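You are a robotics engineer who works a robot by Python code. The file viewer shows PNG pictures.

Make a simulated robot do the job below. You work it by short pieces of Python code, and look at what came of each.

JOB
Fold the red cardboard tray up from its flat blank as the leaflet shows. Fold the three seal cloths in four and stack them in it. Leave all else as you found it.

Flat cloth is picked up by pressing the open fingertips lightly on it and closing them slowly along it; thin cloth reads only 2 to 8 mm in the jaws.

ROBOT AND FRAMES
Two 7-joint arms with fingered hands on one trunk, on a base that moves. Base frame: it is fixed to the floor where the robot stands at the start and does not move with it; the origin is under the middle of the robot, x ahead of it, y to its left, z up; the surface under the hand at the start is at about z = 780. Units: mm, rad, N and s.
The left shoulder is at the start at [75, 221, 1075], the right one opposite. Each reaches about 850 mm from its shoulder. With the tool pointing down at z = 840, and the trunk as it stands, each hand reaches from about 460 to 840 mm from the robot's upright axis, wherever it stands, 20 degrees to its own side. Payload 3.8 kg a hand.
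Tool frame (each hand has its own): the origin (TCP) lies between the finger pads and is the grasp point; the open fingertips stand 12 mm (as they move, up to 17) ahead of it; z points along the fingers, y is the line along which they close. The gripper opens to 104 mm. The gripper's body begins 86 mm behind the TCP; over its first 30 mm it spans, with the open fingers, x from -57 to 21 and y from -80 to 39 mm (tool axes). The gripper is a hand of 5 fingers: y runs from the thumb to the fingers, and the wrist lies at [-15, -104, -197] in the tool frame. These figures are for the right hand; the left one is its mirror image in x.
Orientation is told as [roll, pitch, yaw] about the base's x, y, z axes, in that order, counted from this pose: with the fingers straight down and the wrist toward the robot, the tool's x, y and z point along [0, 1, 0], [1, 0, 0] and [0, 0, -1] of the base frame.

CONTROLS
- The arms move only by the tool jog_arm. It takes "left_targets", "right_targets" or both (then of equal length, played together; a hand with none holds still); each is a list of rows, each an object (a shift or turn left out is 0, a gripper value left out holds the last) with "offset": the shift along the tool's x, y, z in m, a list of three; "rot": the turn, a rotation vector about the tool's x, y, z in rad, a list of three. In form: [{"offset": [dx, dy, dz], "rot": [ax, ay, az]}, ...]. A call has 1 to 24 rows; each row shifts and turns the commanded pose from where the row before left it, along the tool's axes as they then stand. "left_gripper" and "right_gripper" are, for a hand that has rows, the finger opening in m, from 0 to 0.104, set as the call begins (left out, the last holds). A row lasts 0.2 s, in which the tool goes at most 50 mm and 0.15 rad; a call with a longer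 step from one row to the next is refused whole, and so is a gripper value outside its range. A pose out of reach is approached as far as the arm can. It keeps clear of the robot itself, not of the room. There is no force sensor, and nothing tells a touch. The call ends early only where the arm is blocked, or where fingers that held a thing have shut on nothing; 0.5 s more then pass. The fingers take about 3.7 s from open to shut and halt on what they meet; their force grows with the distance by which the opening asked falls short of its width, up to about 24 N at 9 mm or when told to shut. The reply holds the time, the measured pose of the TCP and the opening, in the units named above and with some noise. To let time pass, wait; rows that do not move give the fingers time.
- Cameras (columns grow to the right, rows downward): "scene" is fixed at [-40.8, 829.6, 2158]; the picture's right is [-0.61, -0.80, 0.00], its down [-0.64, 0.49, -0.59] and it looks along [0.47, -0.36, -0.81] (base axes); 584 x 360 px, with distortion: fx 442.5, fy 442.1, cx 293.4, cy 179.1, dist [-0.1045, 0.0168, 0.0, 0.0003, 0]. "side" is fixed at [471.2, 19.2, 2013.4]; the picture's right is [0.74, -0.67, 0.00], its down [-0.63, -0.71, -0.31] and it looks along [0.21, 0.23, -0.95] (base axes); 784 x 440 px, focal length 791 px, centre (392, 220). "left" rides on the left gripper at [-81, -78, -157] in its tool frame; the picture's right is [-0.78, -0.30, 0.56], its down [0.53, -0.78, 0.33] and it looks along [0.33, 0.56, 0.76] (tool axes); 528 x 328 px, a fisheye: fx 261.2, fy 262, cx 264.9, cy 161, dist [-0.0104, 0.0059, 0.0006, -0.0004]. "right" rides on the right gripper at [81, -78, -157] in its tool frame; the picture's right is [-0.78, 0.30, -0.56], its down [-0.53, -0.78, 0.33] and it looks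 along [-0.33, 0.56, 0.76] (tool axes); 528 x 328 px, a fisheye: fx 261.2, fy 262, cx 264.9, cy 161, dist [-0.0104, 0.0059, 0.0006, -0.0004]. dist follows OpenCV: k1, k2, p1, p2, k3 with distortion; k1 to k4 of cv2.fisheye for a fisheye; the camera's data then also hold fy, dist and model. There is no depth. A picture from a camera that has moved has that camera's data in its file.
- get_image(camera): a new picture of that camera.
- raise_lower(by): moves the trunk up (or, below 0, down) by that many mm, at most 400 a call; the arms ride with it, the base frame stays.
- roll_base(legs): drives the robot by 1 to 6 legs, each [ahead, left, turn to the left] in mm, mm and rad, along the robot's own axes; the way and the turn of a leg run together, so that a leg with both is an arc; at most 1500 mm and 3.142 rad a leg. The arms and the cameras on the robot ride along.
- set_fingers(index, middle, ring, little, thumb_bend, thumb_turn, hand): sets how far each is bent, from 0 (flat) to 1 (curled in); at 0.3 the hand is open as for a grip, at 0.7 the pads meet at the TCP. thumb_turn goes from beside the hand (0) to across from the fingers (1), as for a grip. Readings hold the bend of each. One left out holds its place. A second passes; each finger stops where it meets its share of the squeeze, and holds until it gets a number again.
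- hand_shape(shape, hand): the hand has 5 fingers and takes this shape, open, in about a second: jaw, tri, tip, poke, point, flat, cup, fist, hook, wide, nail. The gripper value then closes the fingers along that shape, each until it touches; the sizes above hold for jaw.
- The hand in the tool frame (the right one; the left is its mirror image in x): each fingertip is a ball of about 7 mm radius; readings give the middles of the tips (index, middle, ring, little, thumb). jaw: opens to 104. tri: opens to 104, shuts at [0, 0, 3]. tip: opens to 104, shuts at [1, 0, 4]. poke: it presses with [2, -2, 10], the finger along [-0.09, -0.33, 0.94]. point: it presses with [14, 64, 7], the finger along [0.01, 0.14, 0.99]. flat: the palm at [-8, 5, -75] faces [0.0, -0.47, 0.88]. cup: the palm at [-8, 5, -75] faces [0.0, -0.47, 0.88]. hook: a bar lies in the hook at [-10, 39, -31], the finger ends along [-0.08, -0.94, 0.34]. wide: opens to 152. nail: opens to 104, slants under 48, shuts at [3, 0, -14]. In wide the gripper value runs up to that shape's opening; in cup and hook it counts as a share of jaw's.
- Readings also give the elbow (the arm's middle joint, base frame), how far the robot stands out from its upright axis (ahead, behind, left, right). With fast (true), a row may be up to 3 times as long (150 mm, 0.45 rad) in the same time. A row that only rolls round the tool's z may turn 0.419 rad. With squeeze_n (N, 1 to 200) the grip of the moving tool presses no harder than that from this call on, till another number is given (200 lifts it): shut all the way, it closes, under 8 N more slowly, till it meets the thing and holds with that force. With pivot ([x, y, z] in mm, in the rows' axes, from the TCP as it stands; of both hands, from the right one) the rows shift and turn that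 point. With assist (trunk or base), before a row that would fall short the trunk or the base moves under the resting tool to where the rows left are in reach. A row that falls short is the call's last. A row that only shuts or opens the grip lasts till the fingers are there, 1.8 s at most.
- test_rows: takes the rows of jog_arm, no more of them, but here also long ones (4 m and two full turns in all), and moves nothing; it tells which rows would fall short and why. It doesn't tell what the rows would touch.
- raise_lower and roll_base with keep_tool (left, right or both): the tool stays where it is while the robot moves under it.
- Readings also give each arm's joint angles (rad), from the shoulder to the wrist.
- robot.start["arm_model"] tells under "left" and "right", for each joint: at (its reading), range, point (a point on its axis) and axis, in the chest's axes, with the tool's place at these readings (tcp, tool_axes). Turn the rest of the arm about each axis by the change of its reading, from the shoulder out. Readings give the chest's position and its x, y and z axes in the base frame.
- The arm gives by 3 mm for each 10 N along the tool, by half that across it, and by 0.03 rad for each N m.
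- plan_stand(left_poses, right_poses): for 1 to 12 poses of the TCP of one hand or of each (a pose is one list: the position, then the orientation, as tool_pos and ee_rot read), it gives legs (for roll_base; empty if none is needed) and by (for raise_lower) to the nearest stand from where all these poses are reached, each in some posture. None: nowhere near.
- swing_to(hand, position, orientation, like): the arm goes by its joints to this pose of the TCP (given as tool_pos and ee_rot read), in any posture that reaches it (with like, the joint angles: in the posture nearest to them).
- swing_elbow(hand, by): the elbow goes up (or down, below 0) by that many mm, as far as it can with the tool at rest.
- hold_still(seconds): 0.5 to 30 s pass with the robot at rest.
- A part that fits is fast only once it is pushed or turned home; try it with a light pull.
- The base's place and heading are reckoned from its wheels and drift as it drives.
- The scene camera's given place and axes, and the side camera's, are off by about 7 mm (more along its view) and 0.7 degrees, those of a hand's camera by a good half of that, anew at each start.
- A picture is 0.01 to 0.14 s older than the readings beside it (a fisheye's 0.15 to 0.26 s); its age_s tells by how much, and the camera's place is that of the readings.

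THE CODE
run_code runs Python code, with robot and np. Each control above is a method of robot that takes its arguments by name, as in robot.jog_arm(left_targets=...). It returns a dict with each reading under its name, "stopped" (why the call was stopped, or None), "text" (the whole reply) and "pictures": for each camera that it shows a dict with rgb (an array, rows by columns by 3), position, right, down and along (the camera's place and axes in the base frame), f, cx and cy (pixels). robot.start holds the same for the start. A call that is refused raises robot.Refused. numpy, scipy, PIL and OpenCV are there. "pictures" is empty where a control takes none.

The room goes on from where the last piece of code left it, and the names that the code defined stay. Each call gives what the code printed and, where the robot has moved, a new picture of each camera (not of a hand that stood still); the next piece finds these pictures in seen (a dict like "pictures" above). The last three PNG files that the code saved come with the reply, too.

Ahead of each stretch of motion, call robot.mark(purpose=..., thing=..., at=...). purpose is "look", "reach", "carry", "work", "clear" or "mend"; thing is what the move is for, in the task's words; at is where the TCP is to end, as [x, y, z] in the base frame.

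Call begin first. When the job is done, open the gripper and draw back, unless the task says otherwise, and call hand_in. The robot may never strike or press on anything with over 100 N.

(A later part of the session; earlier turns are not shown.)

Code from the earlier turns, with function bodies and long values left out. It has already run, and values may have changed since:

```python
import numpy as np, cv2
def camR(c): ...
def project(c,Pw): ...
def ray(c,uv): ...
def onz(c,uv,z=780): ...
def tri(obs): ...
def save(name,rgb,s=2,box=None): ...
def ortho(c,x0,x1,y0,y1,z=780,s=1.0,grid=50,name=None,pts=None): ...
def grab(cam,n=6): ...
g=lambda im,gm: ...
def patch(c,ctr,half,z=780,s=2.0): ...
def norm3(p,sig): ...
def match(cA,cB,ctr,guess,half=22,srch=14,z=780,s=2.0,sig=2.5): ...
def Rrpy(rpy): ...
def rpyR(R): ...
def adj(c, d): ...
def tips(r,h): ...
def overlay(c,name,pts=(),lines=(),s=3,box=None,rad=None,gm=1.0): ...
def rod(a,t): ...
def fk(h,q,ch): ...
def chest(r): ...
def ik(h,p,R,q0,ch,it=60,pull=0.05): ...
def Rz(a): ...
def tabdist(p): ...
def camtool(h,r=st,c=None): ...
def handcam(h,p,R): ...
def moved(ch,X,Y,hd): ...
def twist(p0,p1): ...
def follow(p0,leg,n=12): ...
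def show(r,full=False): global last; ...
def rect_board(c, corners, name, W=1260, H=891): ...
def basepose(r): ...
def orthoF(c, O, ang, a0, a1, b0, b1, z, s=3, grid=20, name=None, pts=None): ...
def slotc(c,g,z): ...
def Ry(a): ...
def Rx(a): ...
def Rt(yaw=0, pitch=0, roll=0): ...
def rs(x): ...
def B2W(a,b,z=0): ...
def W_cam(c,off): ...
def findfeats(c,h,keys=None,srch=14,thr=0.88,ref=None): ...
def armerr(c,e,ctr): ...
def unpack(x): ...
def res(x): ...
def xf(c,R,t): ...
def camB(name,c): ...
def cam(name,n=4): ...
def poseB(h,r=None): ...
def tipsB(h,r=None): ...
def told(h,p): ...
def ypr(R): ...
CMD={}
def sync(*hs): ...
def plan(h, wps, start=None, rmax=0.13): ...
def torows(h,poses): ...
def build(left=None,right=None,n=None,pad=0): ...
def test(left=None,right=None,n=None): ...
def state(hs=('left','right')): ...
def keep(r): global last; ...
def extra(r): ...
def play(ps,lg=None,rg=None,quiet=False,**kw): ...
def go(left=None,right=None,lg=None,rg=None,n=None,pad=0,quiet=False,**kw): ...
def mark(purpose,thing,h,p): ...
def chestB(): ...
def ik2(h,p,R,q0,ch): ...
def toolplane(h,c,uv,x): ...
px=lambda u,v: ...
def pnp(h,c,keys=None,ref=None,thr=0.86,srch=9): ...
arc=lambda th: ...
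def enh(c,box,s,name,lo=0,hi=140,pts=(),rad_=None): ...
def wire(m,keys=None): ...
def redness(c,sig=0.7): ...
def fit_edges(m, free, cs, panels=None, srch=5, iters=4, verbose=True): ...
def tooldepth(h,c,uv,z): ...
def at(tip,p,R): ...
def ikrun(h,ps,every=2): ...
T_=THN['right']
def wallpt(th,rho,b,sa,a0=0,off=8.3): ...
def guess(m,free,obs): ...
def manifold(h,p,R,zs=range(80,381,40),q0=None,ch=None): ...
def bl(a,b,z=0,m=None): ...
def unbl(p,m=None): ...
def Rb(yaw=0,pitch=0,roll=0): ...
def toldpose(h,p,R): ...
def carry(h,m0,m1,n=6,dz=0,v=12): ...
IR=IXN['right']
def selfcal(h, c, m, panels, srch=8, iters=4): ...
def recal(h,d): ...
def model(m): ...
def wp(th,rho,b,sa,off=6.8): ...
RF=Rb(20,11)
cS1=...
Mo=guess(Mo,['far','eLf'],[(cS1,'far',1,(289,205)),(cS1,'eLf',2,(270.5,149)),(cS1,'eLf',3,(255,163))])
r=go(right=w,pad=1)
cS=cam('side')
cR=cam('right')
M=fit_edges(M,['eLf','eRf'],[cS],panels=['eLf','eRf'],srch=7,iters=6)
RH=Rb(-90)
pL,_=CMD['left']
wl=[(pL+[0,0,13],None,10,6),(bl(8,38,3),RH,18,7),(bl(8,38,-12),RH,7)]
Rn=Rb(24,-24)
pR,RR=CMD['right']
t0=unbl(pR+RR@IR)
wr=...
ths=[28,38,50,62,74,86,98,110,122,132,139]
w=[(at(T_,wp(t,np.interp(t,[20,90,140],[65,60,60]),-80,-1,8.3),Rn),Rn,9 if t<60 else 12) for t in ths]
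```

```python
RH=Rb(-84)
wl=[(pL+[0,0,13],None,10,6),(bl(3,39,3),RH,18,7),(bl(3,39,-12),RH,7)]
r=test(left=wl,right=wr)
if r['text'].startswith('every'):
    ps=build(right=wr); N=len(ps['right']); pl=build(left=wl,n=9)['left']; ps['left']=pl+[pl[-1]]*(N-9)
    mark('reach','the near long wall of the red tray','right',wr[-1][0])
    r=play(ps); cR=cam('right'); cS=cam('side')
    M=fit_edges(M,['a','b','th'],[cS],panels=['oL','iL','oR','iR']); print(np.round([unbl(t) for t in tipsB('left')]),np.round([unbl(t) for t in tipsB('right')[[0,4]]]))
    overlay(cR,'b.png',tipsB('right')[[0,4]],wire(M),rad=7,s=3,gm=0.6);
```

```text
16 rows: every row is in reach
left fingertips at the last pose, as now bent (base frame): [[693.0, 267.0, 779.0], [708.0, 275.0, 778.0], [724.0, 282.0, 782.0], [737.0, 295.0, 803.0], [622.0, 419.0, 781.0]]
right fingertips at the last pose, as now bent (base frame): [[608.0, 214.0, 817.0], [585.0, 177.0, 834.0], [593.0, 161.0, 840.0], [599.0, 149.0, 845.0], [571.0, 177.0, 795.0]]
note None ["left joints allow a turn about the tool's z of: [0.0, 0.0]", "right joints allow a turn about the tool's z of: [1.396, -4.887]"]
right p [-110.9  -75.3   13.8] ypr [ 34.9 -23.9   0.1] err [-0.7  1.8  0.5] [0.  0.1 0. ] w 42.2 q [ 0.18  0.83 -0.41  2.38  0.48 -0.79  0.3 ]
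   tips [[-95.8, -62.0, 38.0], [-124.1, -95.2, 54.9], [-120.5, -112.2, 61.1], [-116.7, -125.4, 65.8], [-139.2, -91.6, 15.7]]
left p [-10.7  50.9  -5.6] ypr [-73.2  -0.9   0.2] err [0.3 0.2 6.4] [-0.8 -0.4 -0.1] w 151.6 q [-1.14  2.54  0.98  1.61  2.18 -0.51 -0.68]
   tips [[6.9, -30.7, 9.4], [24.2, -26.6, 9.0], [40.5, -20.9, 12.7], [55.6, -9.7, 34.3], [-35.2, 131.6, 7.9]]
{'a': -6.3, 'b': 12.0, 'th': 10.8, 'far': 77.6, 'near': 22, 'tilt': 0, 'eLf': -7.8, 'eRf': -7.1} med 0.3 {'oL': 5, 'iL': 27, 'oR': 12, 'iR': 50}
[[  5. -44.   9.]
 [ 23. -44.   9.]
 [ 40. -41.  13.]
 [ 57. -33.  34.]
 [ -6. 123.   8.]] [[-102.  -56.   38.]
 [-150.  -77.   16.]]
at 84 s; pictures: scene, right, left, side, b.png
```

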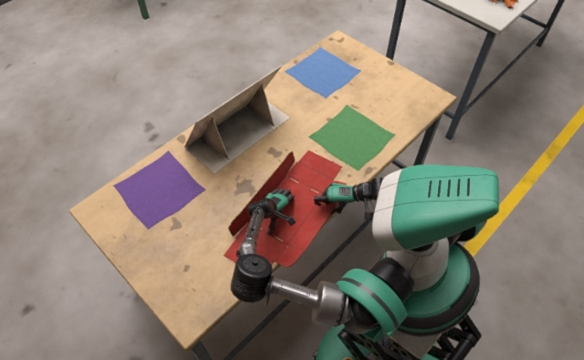

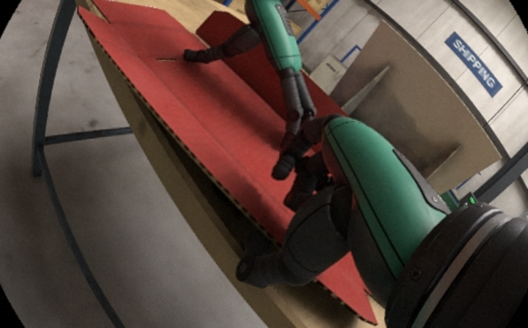

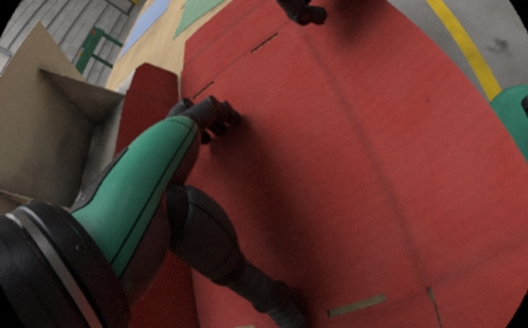

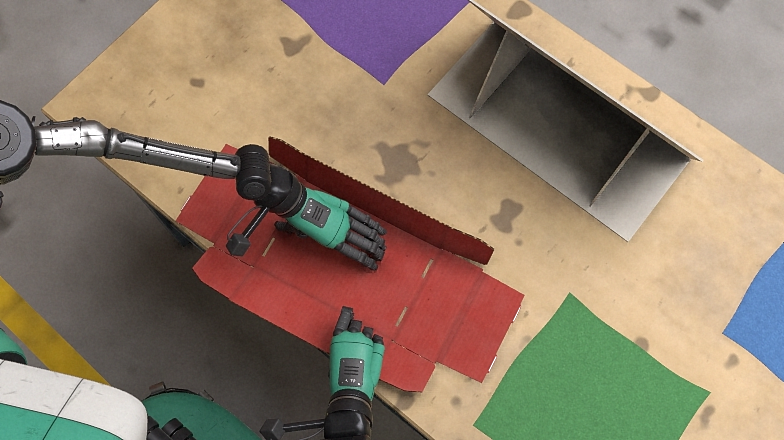

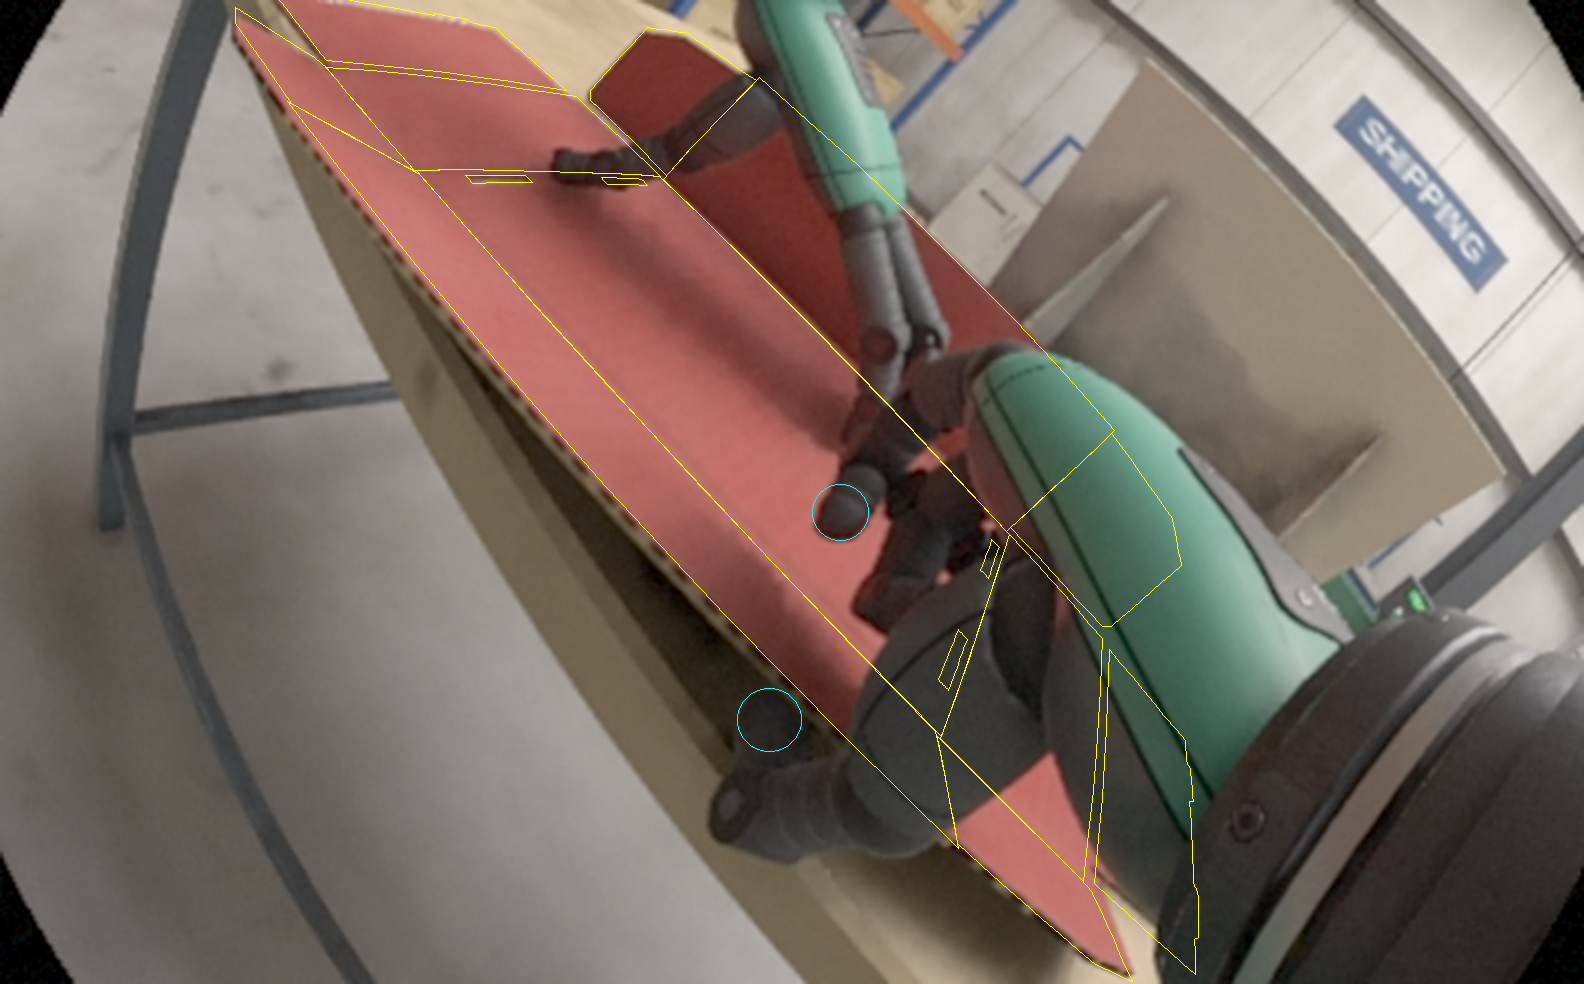

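```python
ths=[28,38,50,62,74,86,98,110,122,132,140]
w=[(at(T_,wp(t,np.interp(t,[20,90,140],[65,60,60]),-80,-1,8.3),Rn),Rn,9 if t<60 else 11) for t in ths]
mark('work','the near long wall of the red tray','right',w[-1][0])
r=go(right=w,pad=1); state(('left',)); print(r['right_fingertips'][4])
cS1=cam('side',2); cR1=cam('right',2); cL1=cam('left',2)
Mo=fit_edges(dict(M,near=138),['a','b','th'],[cS1],panels=['oL','iL','oR','iR'],srch=7,iters=6)
overlay(cS1,'a.png',lines=wire(Mo),s=4,box=(160,100,560,400)); overlay(cR1,'b.png',tipsB('right')[[0,4]],wire(Mo),rad=6,s=3,gm=0.6);
```

```text
note None ["right joints allow a turn about the tool's z of: [1.92, -3.491]"]
right p [ -7.6 -55.4  48.6] ypr [ 34.9 -24.2  -0.2] err [-0.6  1.7  3.7] [-0.  -0.2 -0.1] w 42.5 q [ 0.61  0.64 -0.54  2.06  0.63 -0.91  0.18]
   tips [[7.4, -42.1, 72.9], [-21.2, -75.3, 89.7], [-17.6, -92.3, 95.9], [-13.9, -105.5, 100.6], [-34.6, -71.9, 50.0]]
left p [-9.2 50.  -5.5] ypr [-72.9  -0.9   0.2] err [ 1.7 -0.8  6.5] [-0.8 -0.4  0.3] w 151.3 q [-1.14  2.55  0.98  1.61  2.18 -0.5  -0.67]
   tips [[8.9, -31.6, 9.5], [25.1, -26.4, 8.7], [42.4, -21.6, 12.8], [57.5, -10.2, 34.4], [-34.2, 130.5, 8.0]]
[1.8, -28.2, -14.2]
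{'a': 6.6, 'b': 15.1, 'th': 14.8, 'far': 77.6, 'near': 138, 'tilt': 0, 'eLf': -7.8, 'eRf': -7.1} med 0.24 {'oL': 7, 'iL': 21, 'oR': 29, 'iR': 50}
at 87 s; pictures: scene, right, side, a.png, b.png
```

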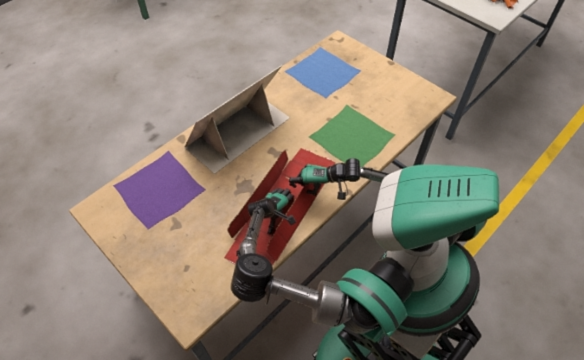

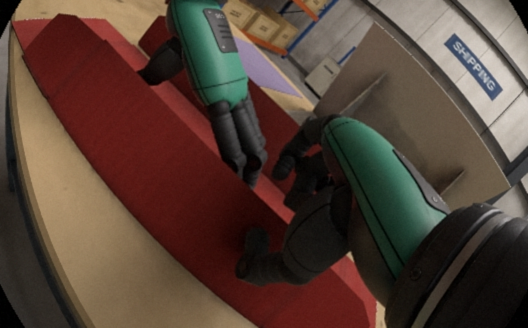

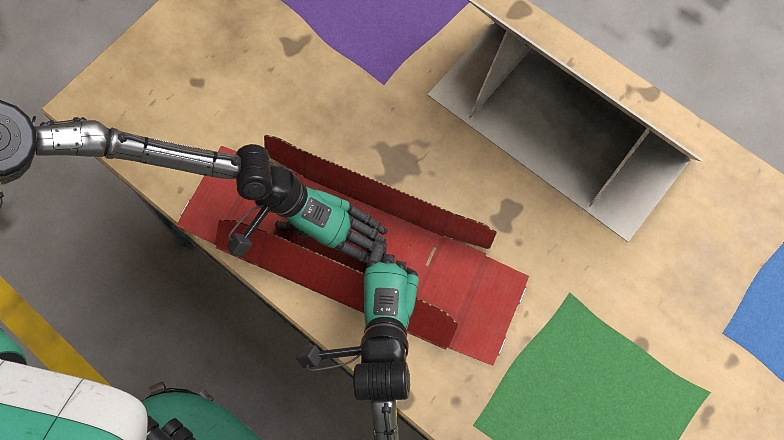

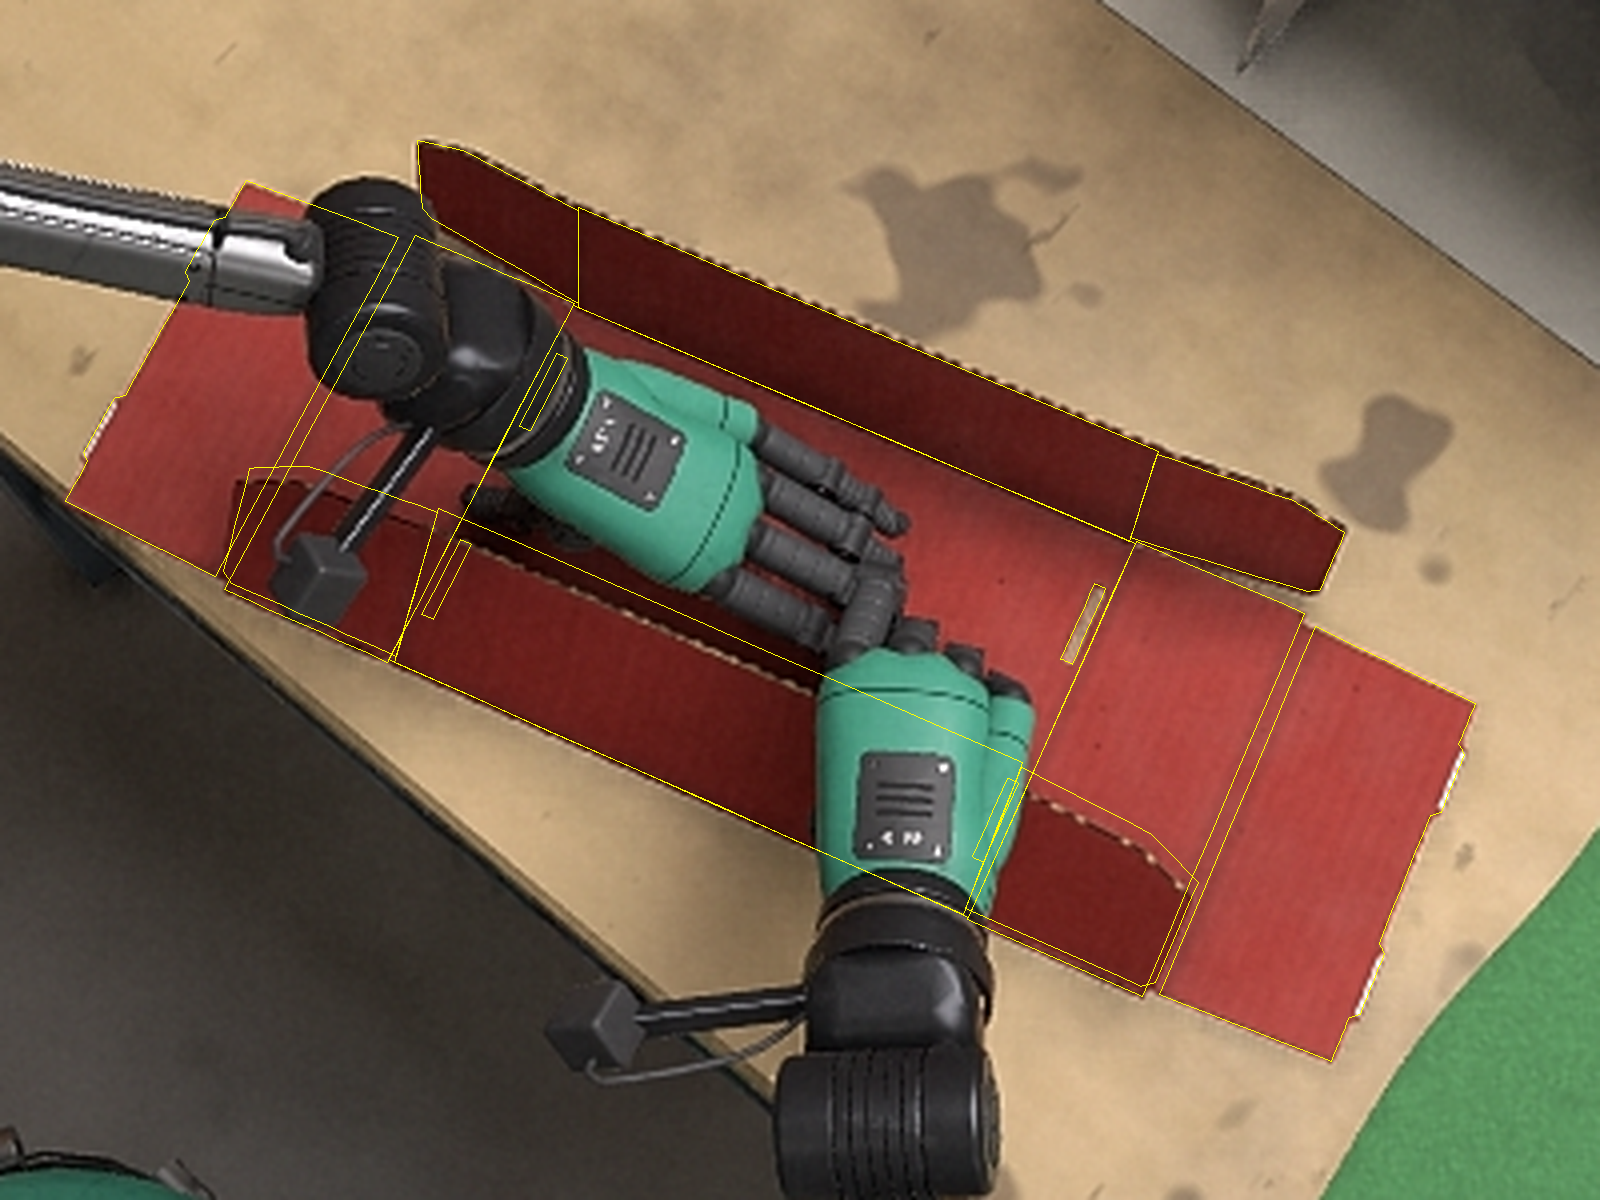

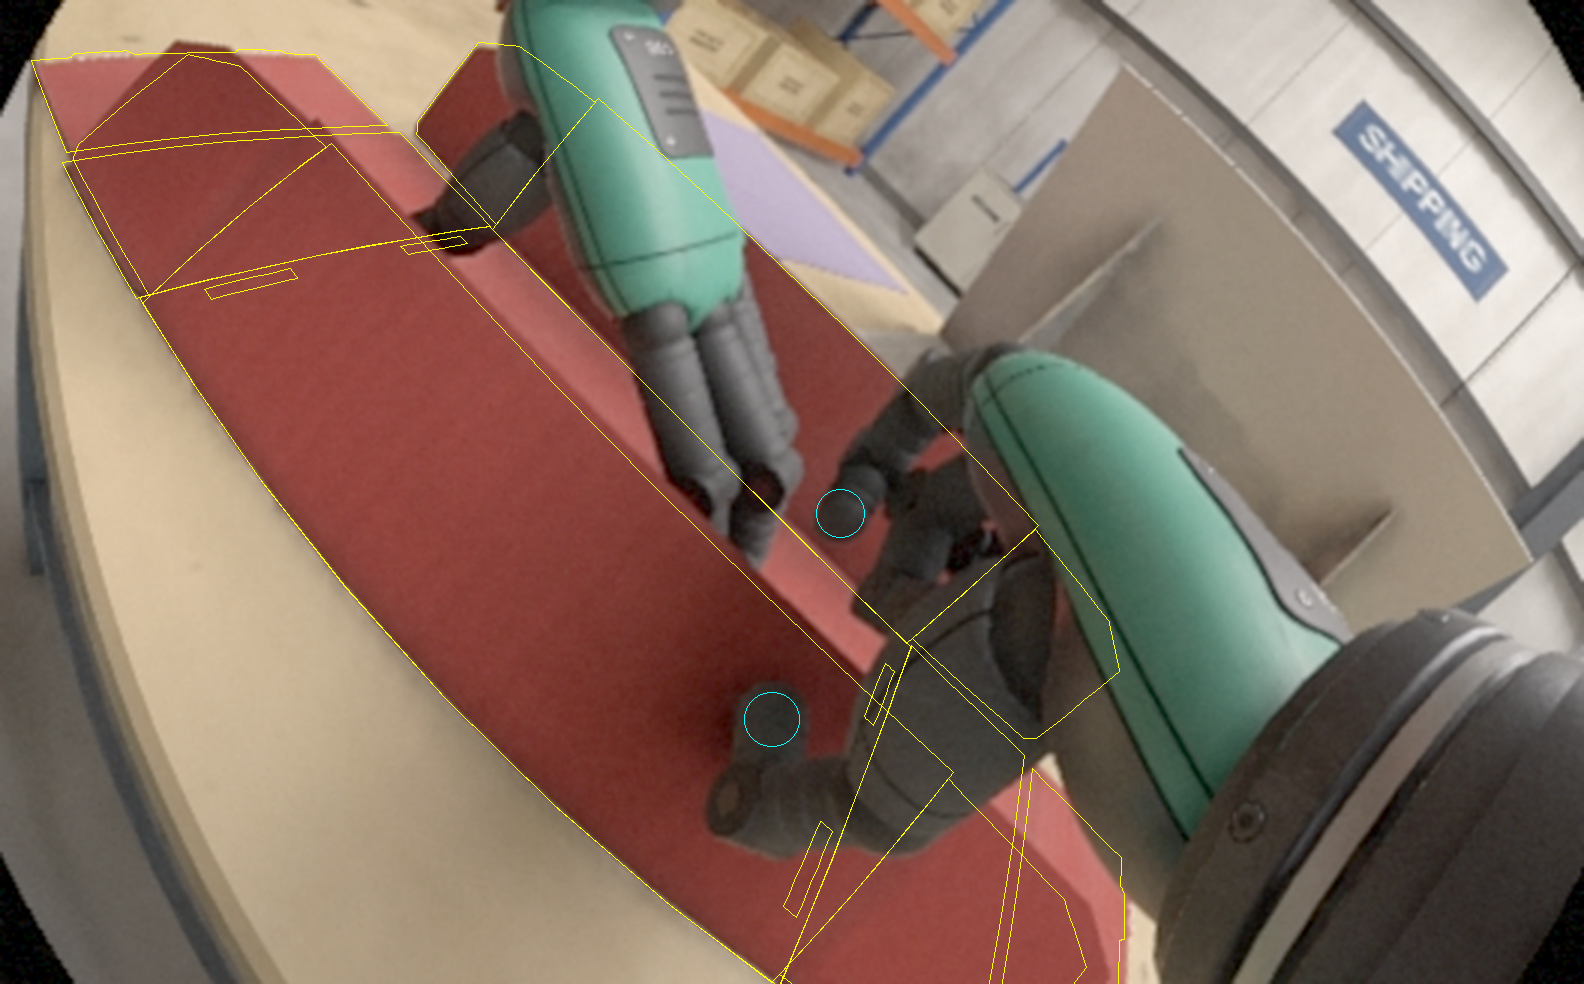

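```python
M.update(a=Mo['a'],b=Mo['b'],th=Mo['th'])
M=guess(dict(M,near=125),['near'],[(cS1,'near',1,(266,231.5)),(cS1,'eLn',3,(218.5,220.5))])
pR,RR=CMD['right']; t0=unbl(pR+RR@T_); print(t0,unbl(tipsB('right')[4]))
w=[(at(T_,wp(t,60,t0[1],-1,8.3),Rn),Rn,6) for t in (136,143,149)]; print(np.round([unbl(p+Rn@T_) for p,_,_ in w],1))
r=go(right=w,pad=1); state(('left',))
cS1=cam('side',2); cR1=cam('right',2)
Mo=fit_edges(dict(M,near=144),['a','b','th'],[cS1],panels=['oL','iL','oR','iR'],srch=7,iters=6)
overlay(cS1,'a.png',lines=wire(Mo),s=4,box=(160,100,560,400)); overlay(cR1,'b.png',tipsB('right')[[0,4]],wire(Mo),rad=6,s=3,gm=0.6);
```

```text
{'a': 6.6, 'b': 15.1, 'th': 14.8, 'far': 77.6, 'near': 125.6, 'tilt': 0, 'eLf': -7.8, 'eRf': -7.1} [-1.  -0.4  0.  -0.6]
[-62.45835047 -76.51383602  46.92542546] [-61.93572669 -73.68749233  50.03811688]
[[-47.1 -76.5  49.7]
 [-41.6 -76.5  44.7]
 [-37.3 -76.5  40. ]]
note None ["right joints allow a turn about the tool's z of: [1.92, -3.316]"]
right p [ 14.7 -50.5  45.1] ypr [ 34.9 -24.   -0.2] err [-2.5  0.2  7.1] [-0.1 -0.1 -0.1] w 42.2 q [ 0.67  0.59 -0.57  1.96  0.64 -0.9   0.15]
   tips [[29.8, -37.1, 69.4], [1.3, -70.3, 86.2], [4.8, -87.3, 92.4], [8.6, -100.5, 97.2], [-12.6, -68.6, 47.3]]
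left p [-9.4 50.4 -5.4] ypr [-72.5  -0.9   0.1] err [ 1.6 -0.4  6.6] [-0.8 -0.4  0.6] w 151.6 q [-1.14  2.55  0.98  1.61  2.18 -0.5  -0.66]
   tips [[10.7, -29.2, 9.8], [26.8, -25.2, 8.3], [42.7, -20.9, 12.9], [57.7, -9.4, 34.4], [-35.9, 131.1, 8.4]]
{'a': 11.5, 'b': 17.4, 'th': 17.6, 'far': 77.6, 'near': 144, 'tilt': 0, 'eLf': -7.8, 'eRf': -7.1} med 0.32 {'oL': 8, 'iL': 14, 'oR': 27, 'iR': 50}
at 89 s; pictures: scene, right, side, a.png, b.png
```

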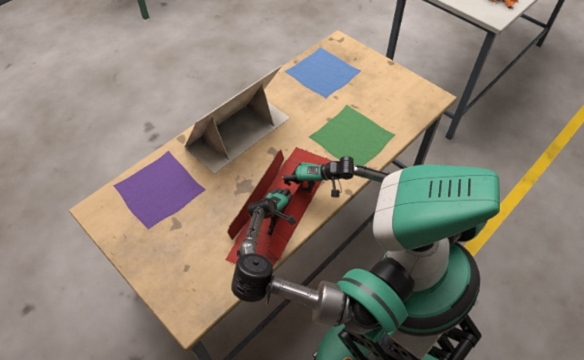

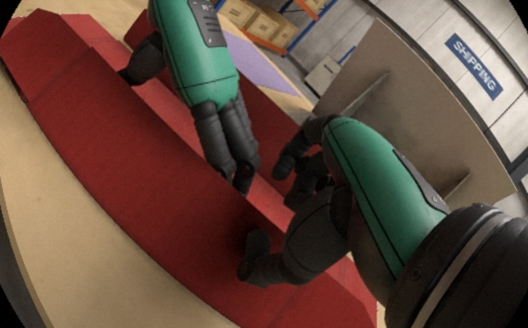

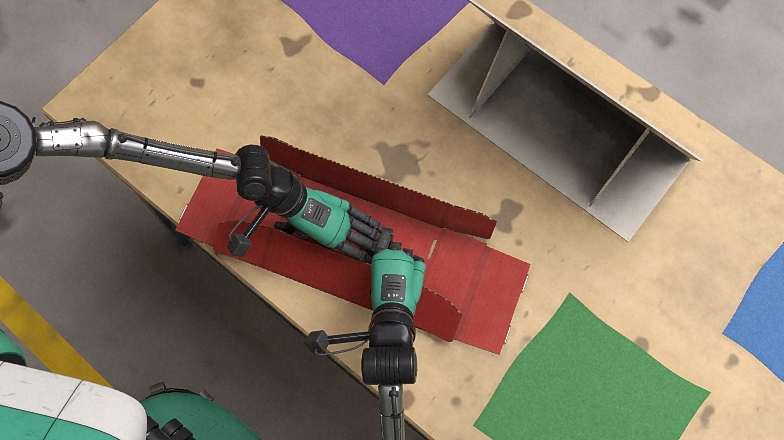

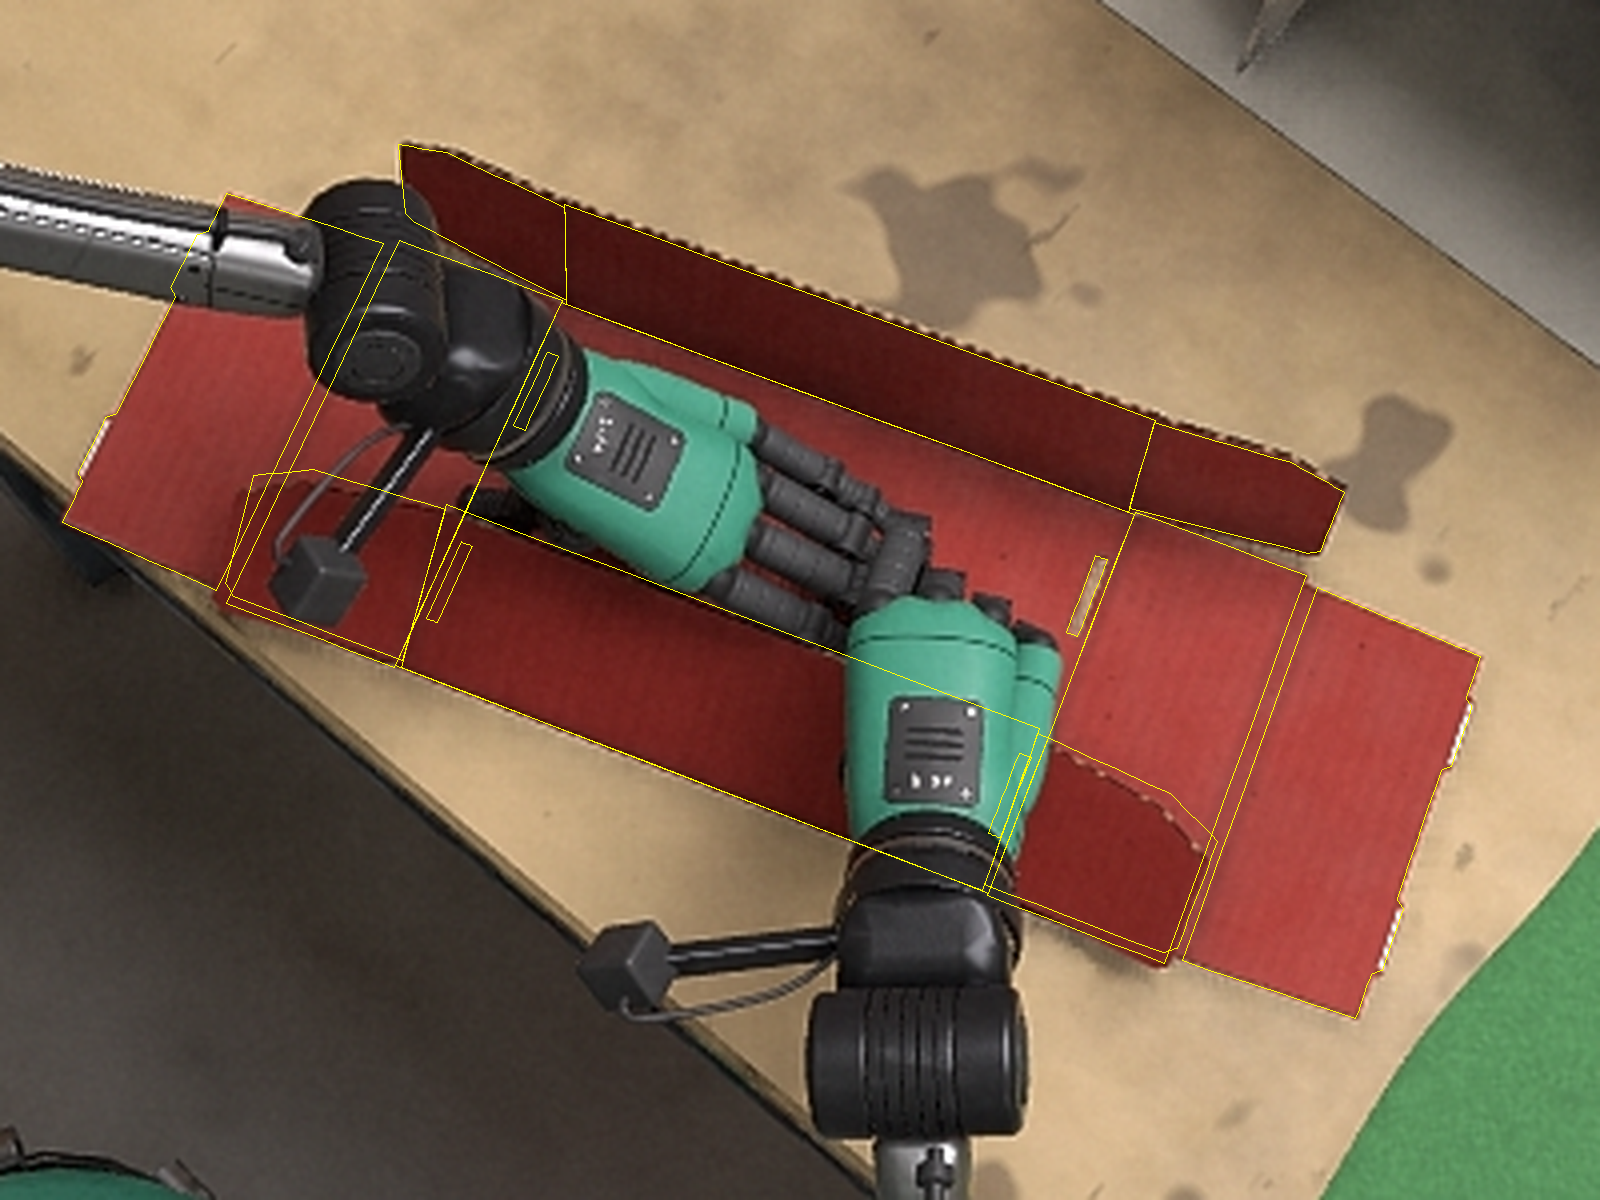

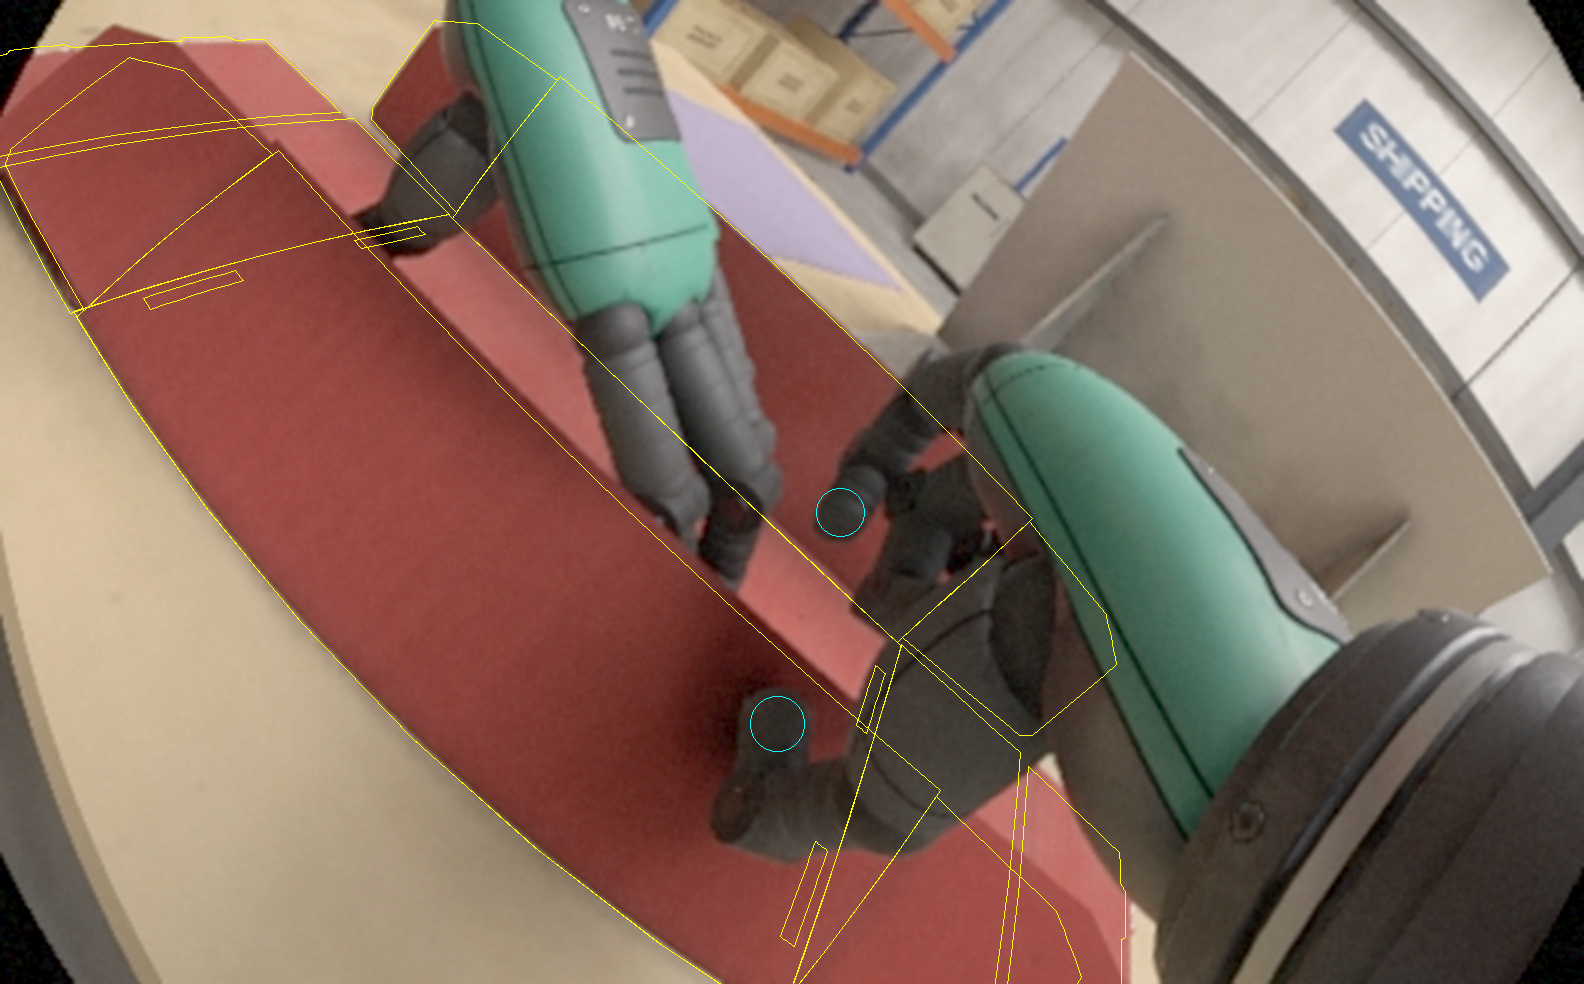

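```python
M.update(a=Mo['a'],b=Mo['b'],th=Mo['th'])
pR,RR=CMD['right']; t0=unbl(pR+RR@T_)
w=[(at(T_,wp(t,r_,t0[1]-k,-1,8.3),Rn),Rn,v) for t,r_,k,v in ((130,58,0,10),(112,60,0,15),(94,62,0,15),(78,64,1,15),(64,68,4,15))]
RJ=Rb(12,0)
w+=[(at(T_,bl(-125,-95,105),Rn),Rn,22,20),(bl(-10,-165,135),RJ,35)]
r=test(right=w)
if r['text'].startswith('every'):
    mark('clear','the near long wall of the red tray','right',w[-1][0])
    r=go(right=w)
    mark('reach','the far ear at the right end of the red tray','right',bl(90,-180,45))
    r=keep(robot.hand_shape(shape='jaw',hand='right'))
    cS=cam('side'); cR=cam('right'); cL=cam('left')
    M=fit_edges(M,['a','b','th'],[cS],panels=['oL','iL','oR','iR']); M['near']=72
    overlay(cS,'a.png',lines=wire(M),s=4,box=(160,100,560,400)); overlay(cR,'b.png',lines=wire(M),s=3,gm=0.6); overlay(cL,'c.png',lines=wire(M),s=3,gm=0.6);
```

```text
12 rows: every row is in reach
right fingertips at the last pose, as now bent (base frame): [[787.0, 182.0, 928.0], [769.0, 154.0, 961.0], [778.0, 139.0, 969.0], [784.0, 129.0, 976.0], [744.0, 145.0, 929.0]]
note None ["right joints allow a turn about the tool's z of: [2.618, -1.571]"]
right p [  51.3 -141.1  134.9] ypr [29.9  0.2  0.2] err [-0.6  1.8 -0.1] [0.1 0.3 0.3] w 41.8 q [ 1.18  0.58 -0.59  1.65  0.96 -1.5   0.09]
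   tips [[74.6, -125.1, 148.8], [52.7, -150.6, 181.5], [57.5, -166.3, 189.9], [62.2, -178.6, 195.9], [25.8, -155.0, 150.4]]
{'a': 9.9, 'b': 17.1, 'th': 18.0, 'far': 77.6, 'near': 125.6, 'tilt': 0, 'eLf': -7.8, 'eRf': -7.1} med 0.28 {'oL': 1, 'iL': 14, 'oR': 12, 'iR': 38}
at 92 s; pictures: scene, right, side, a.png, b.png, c.png
```

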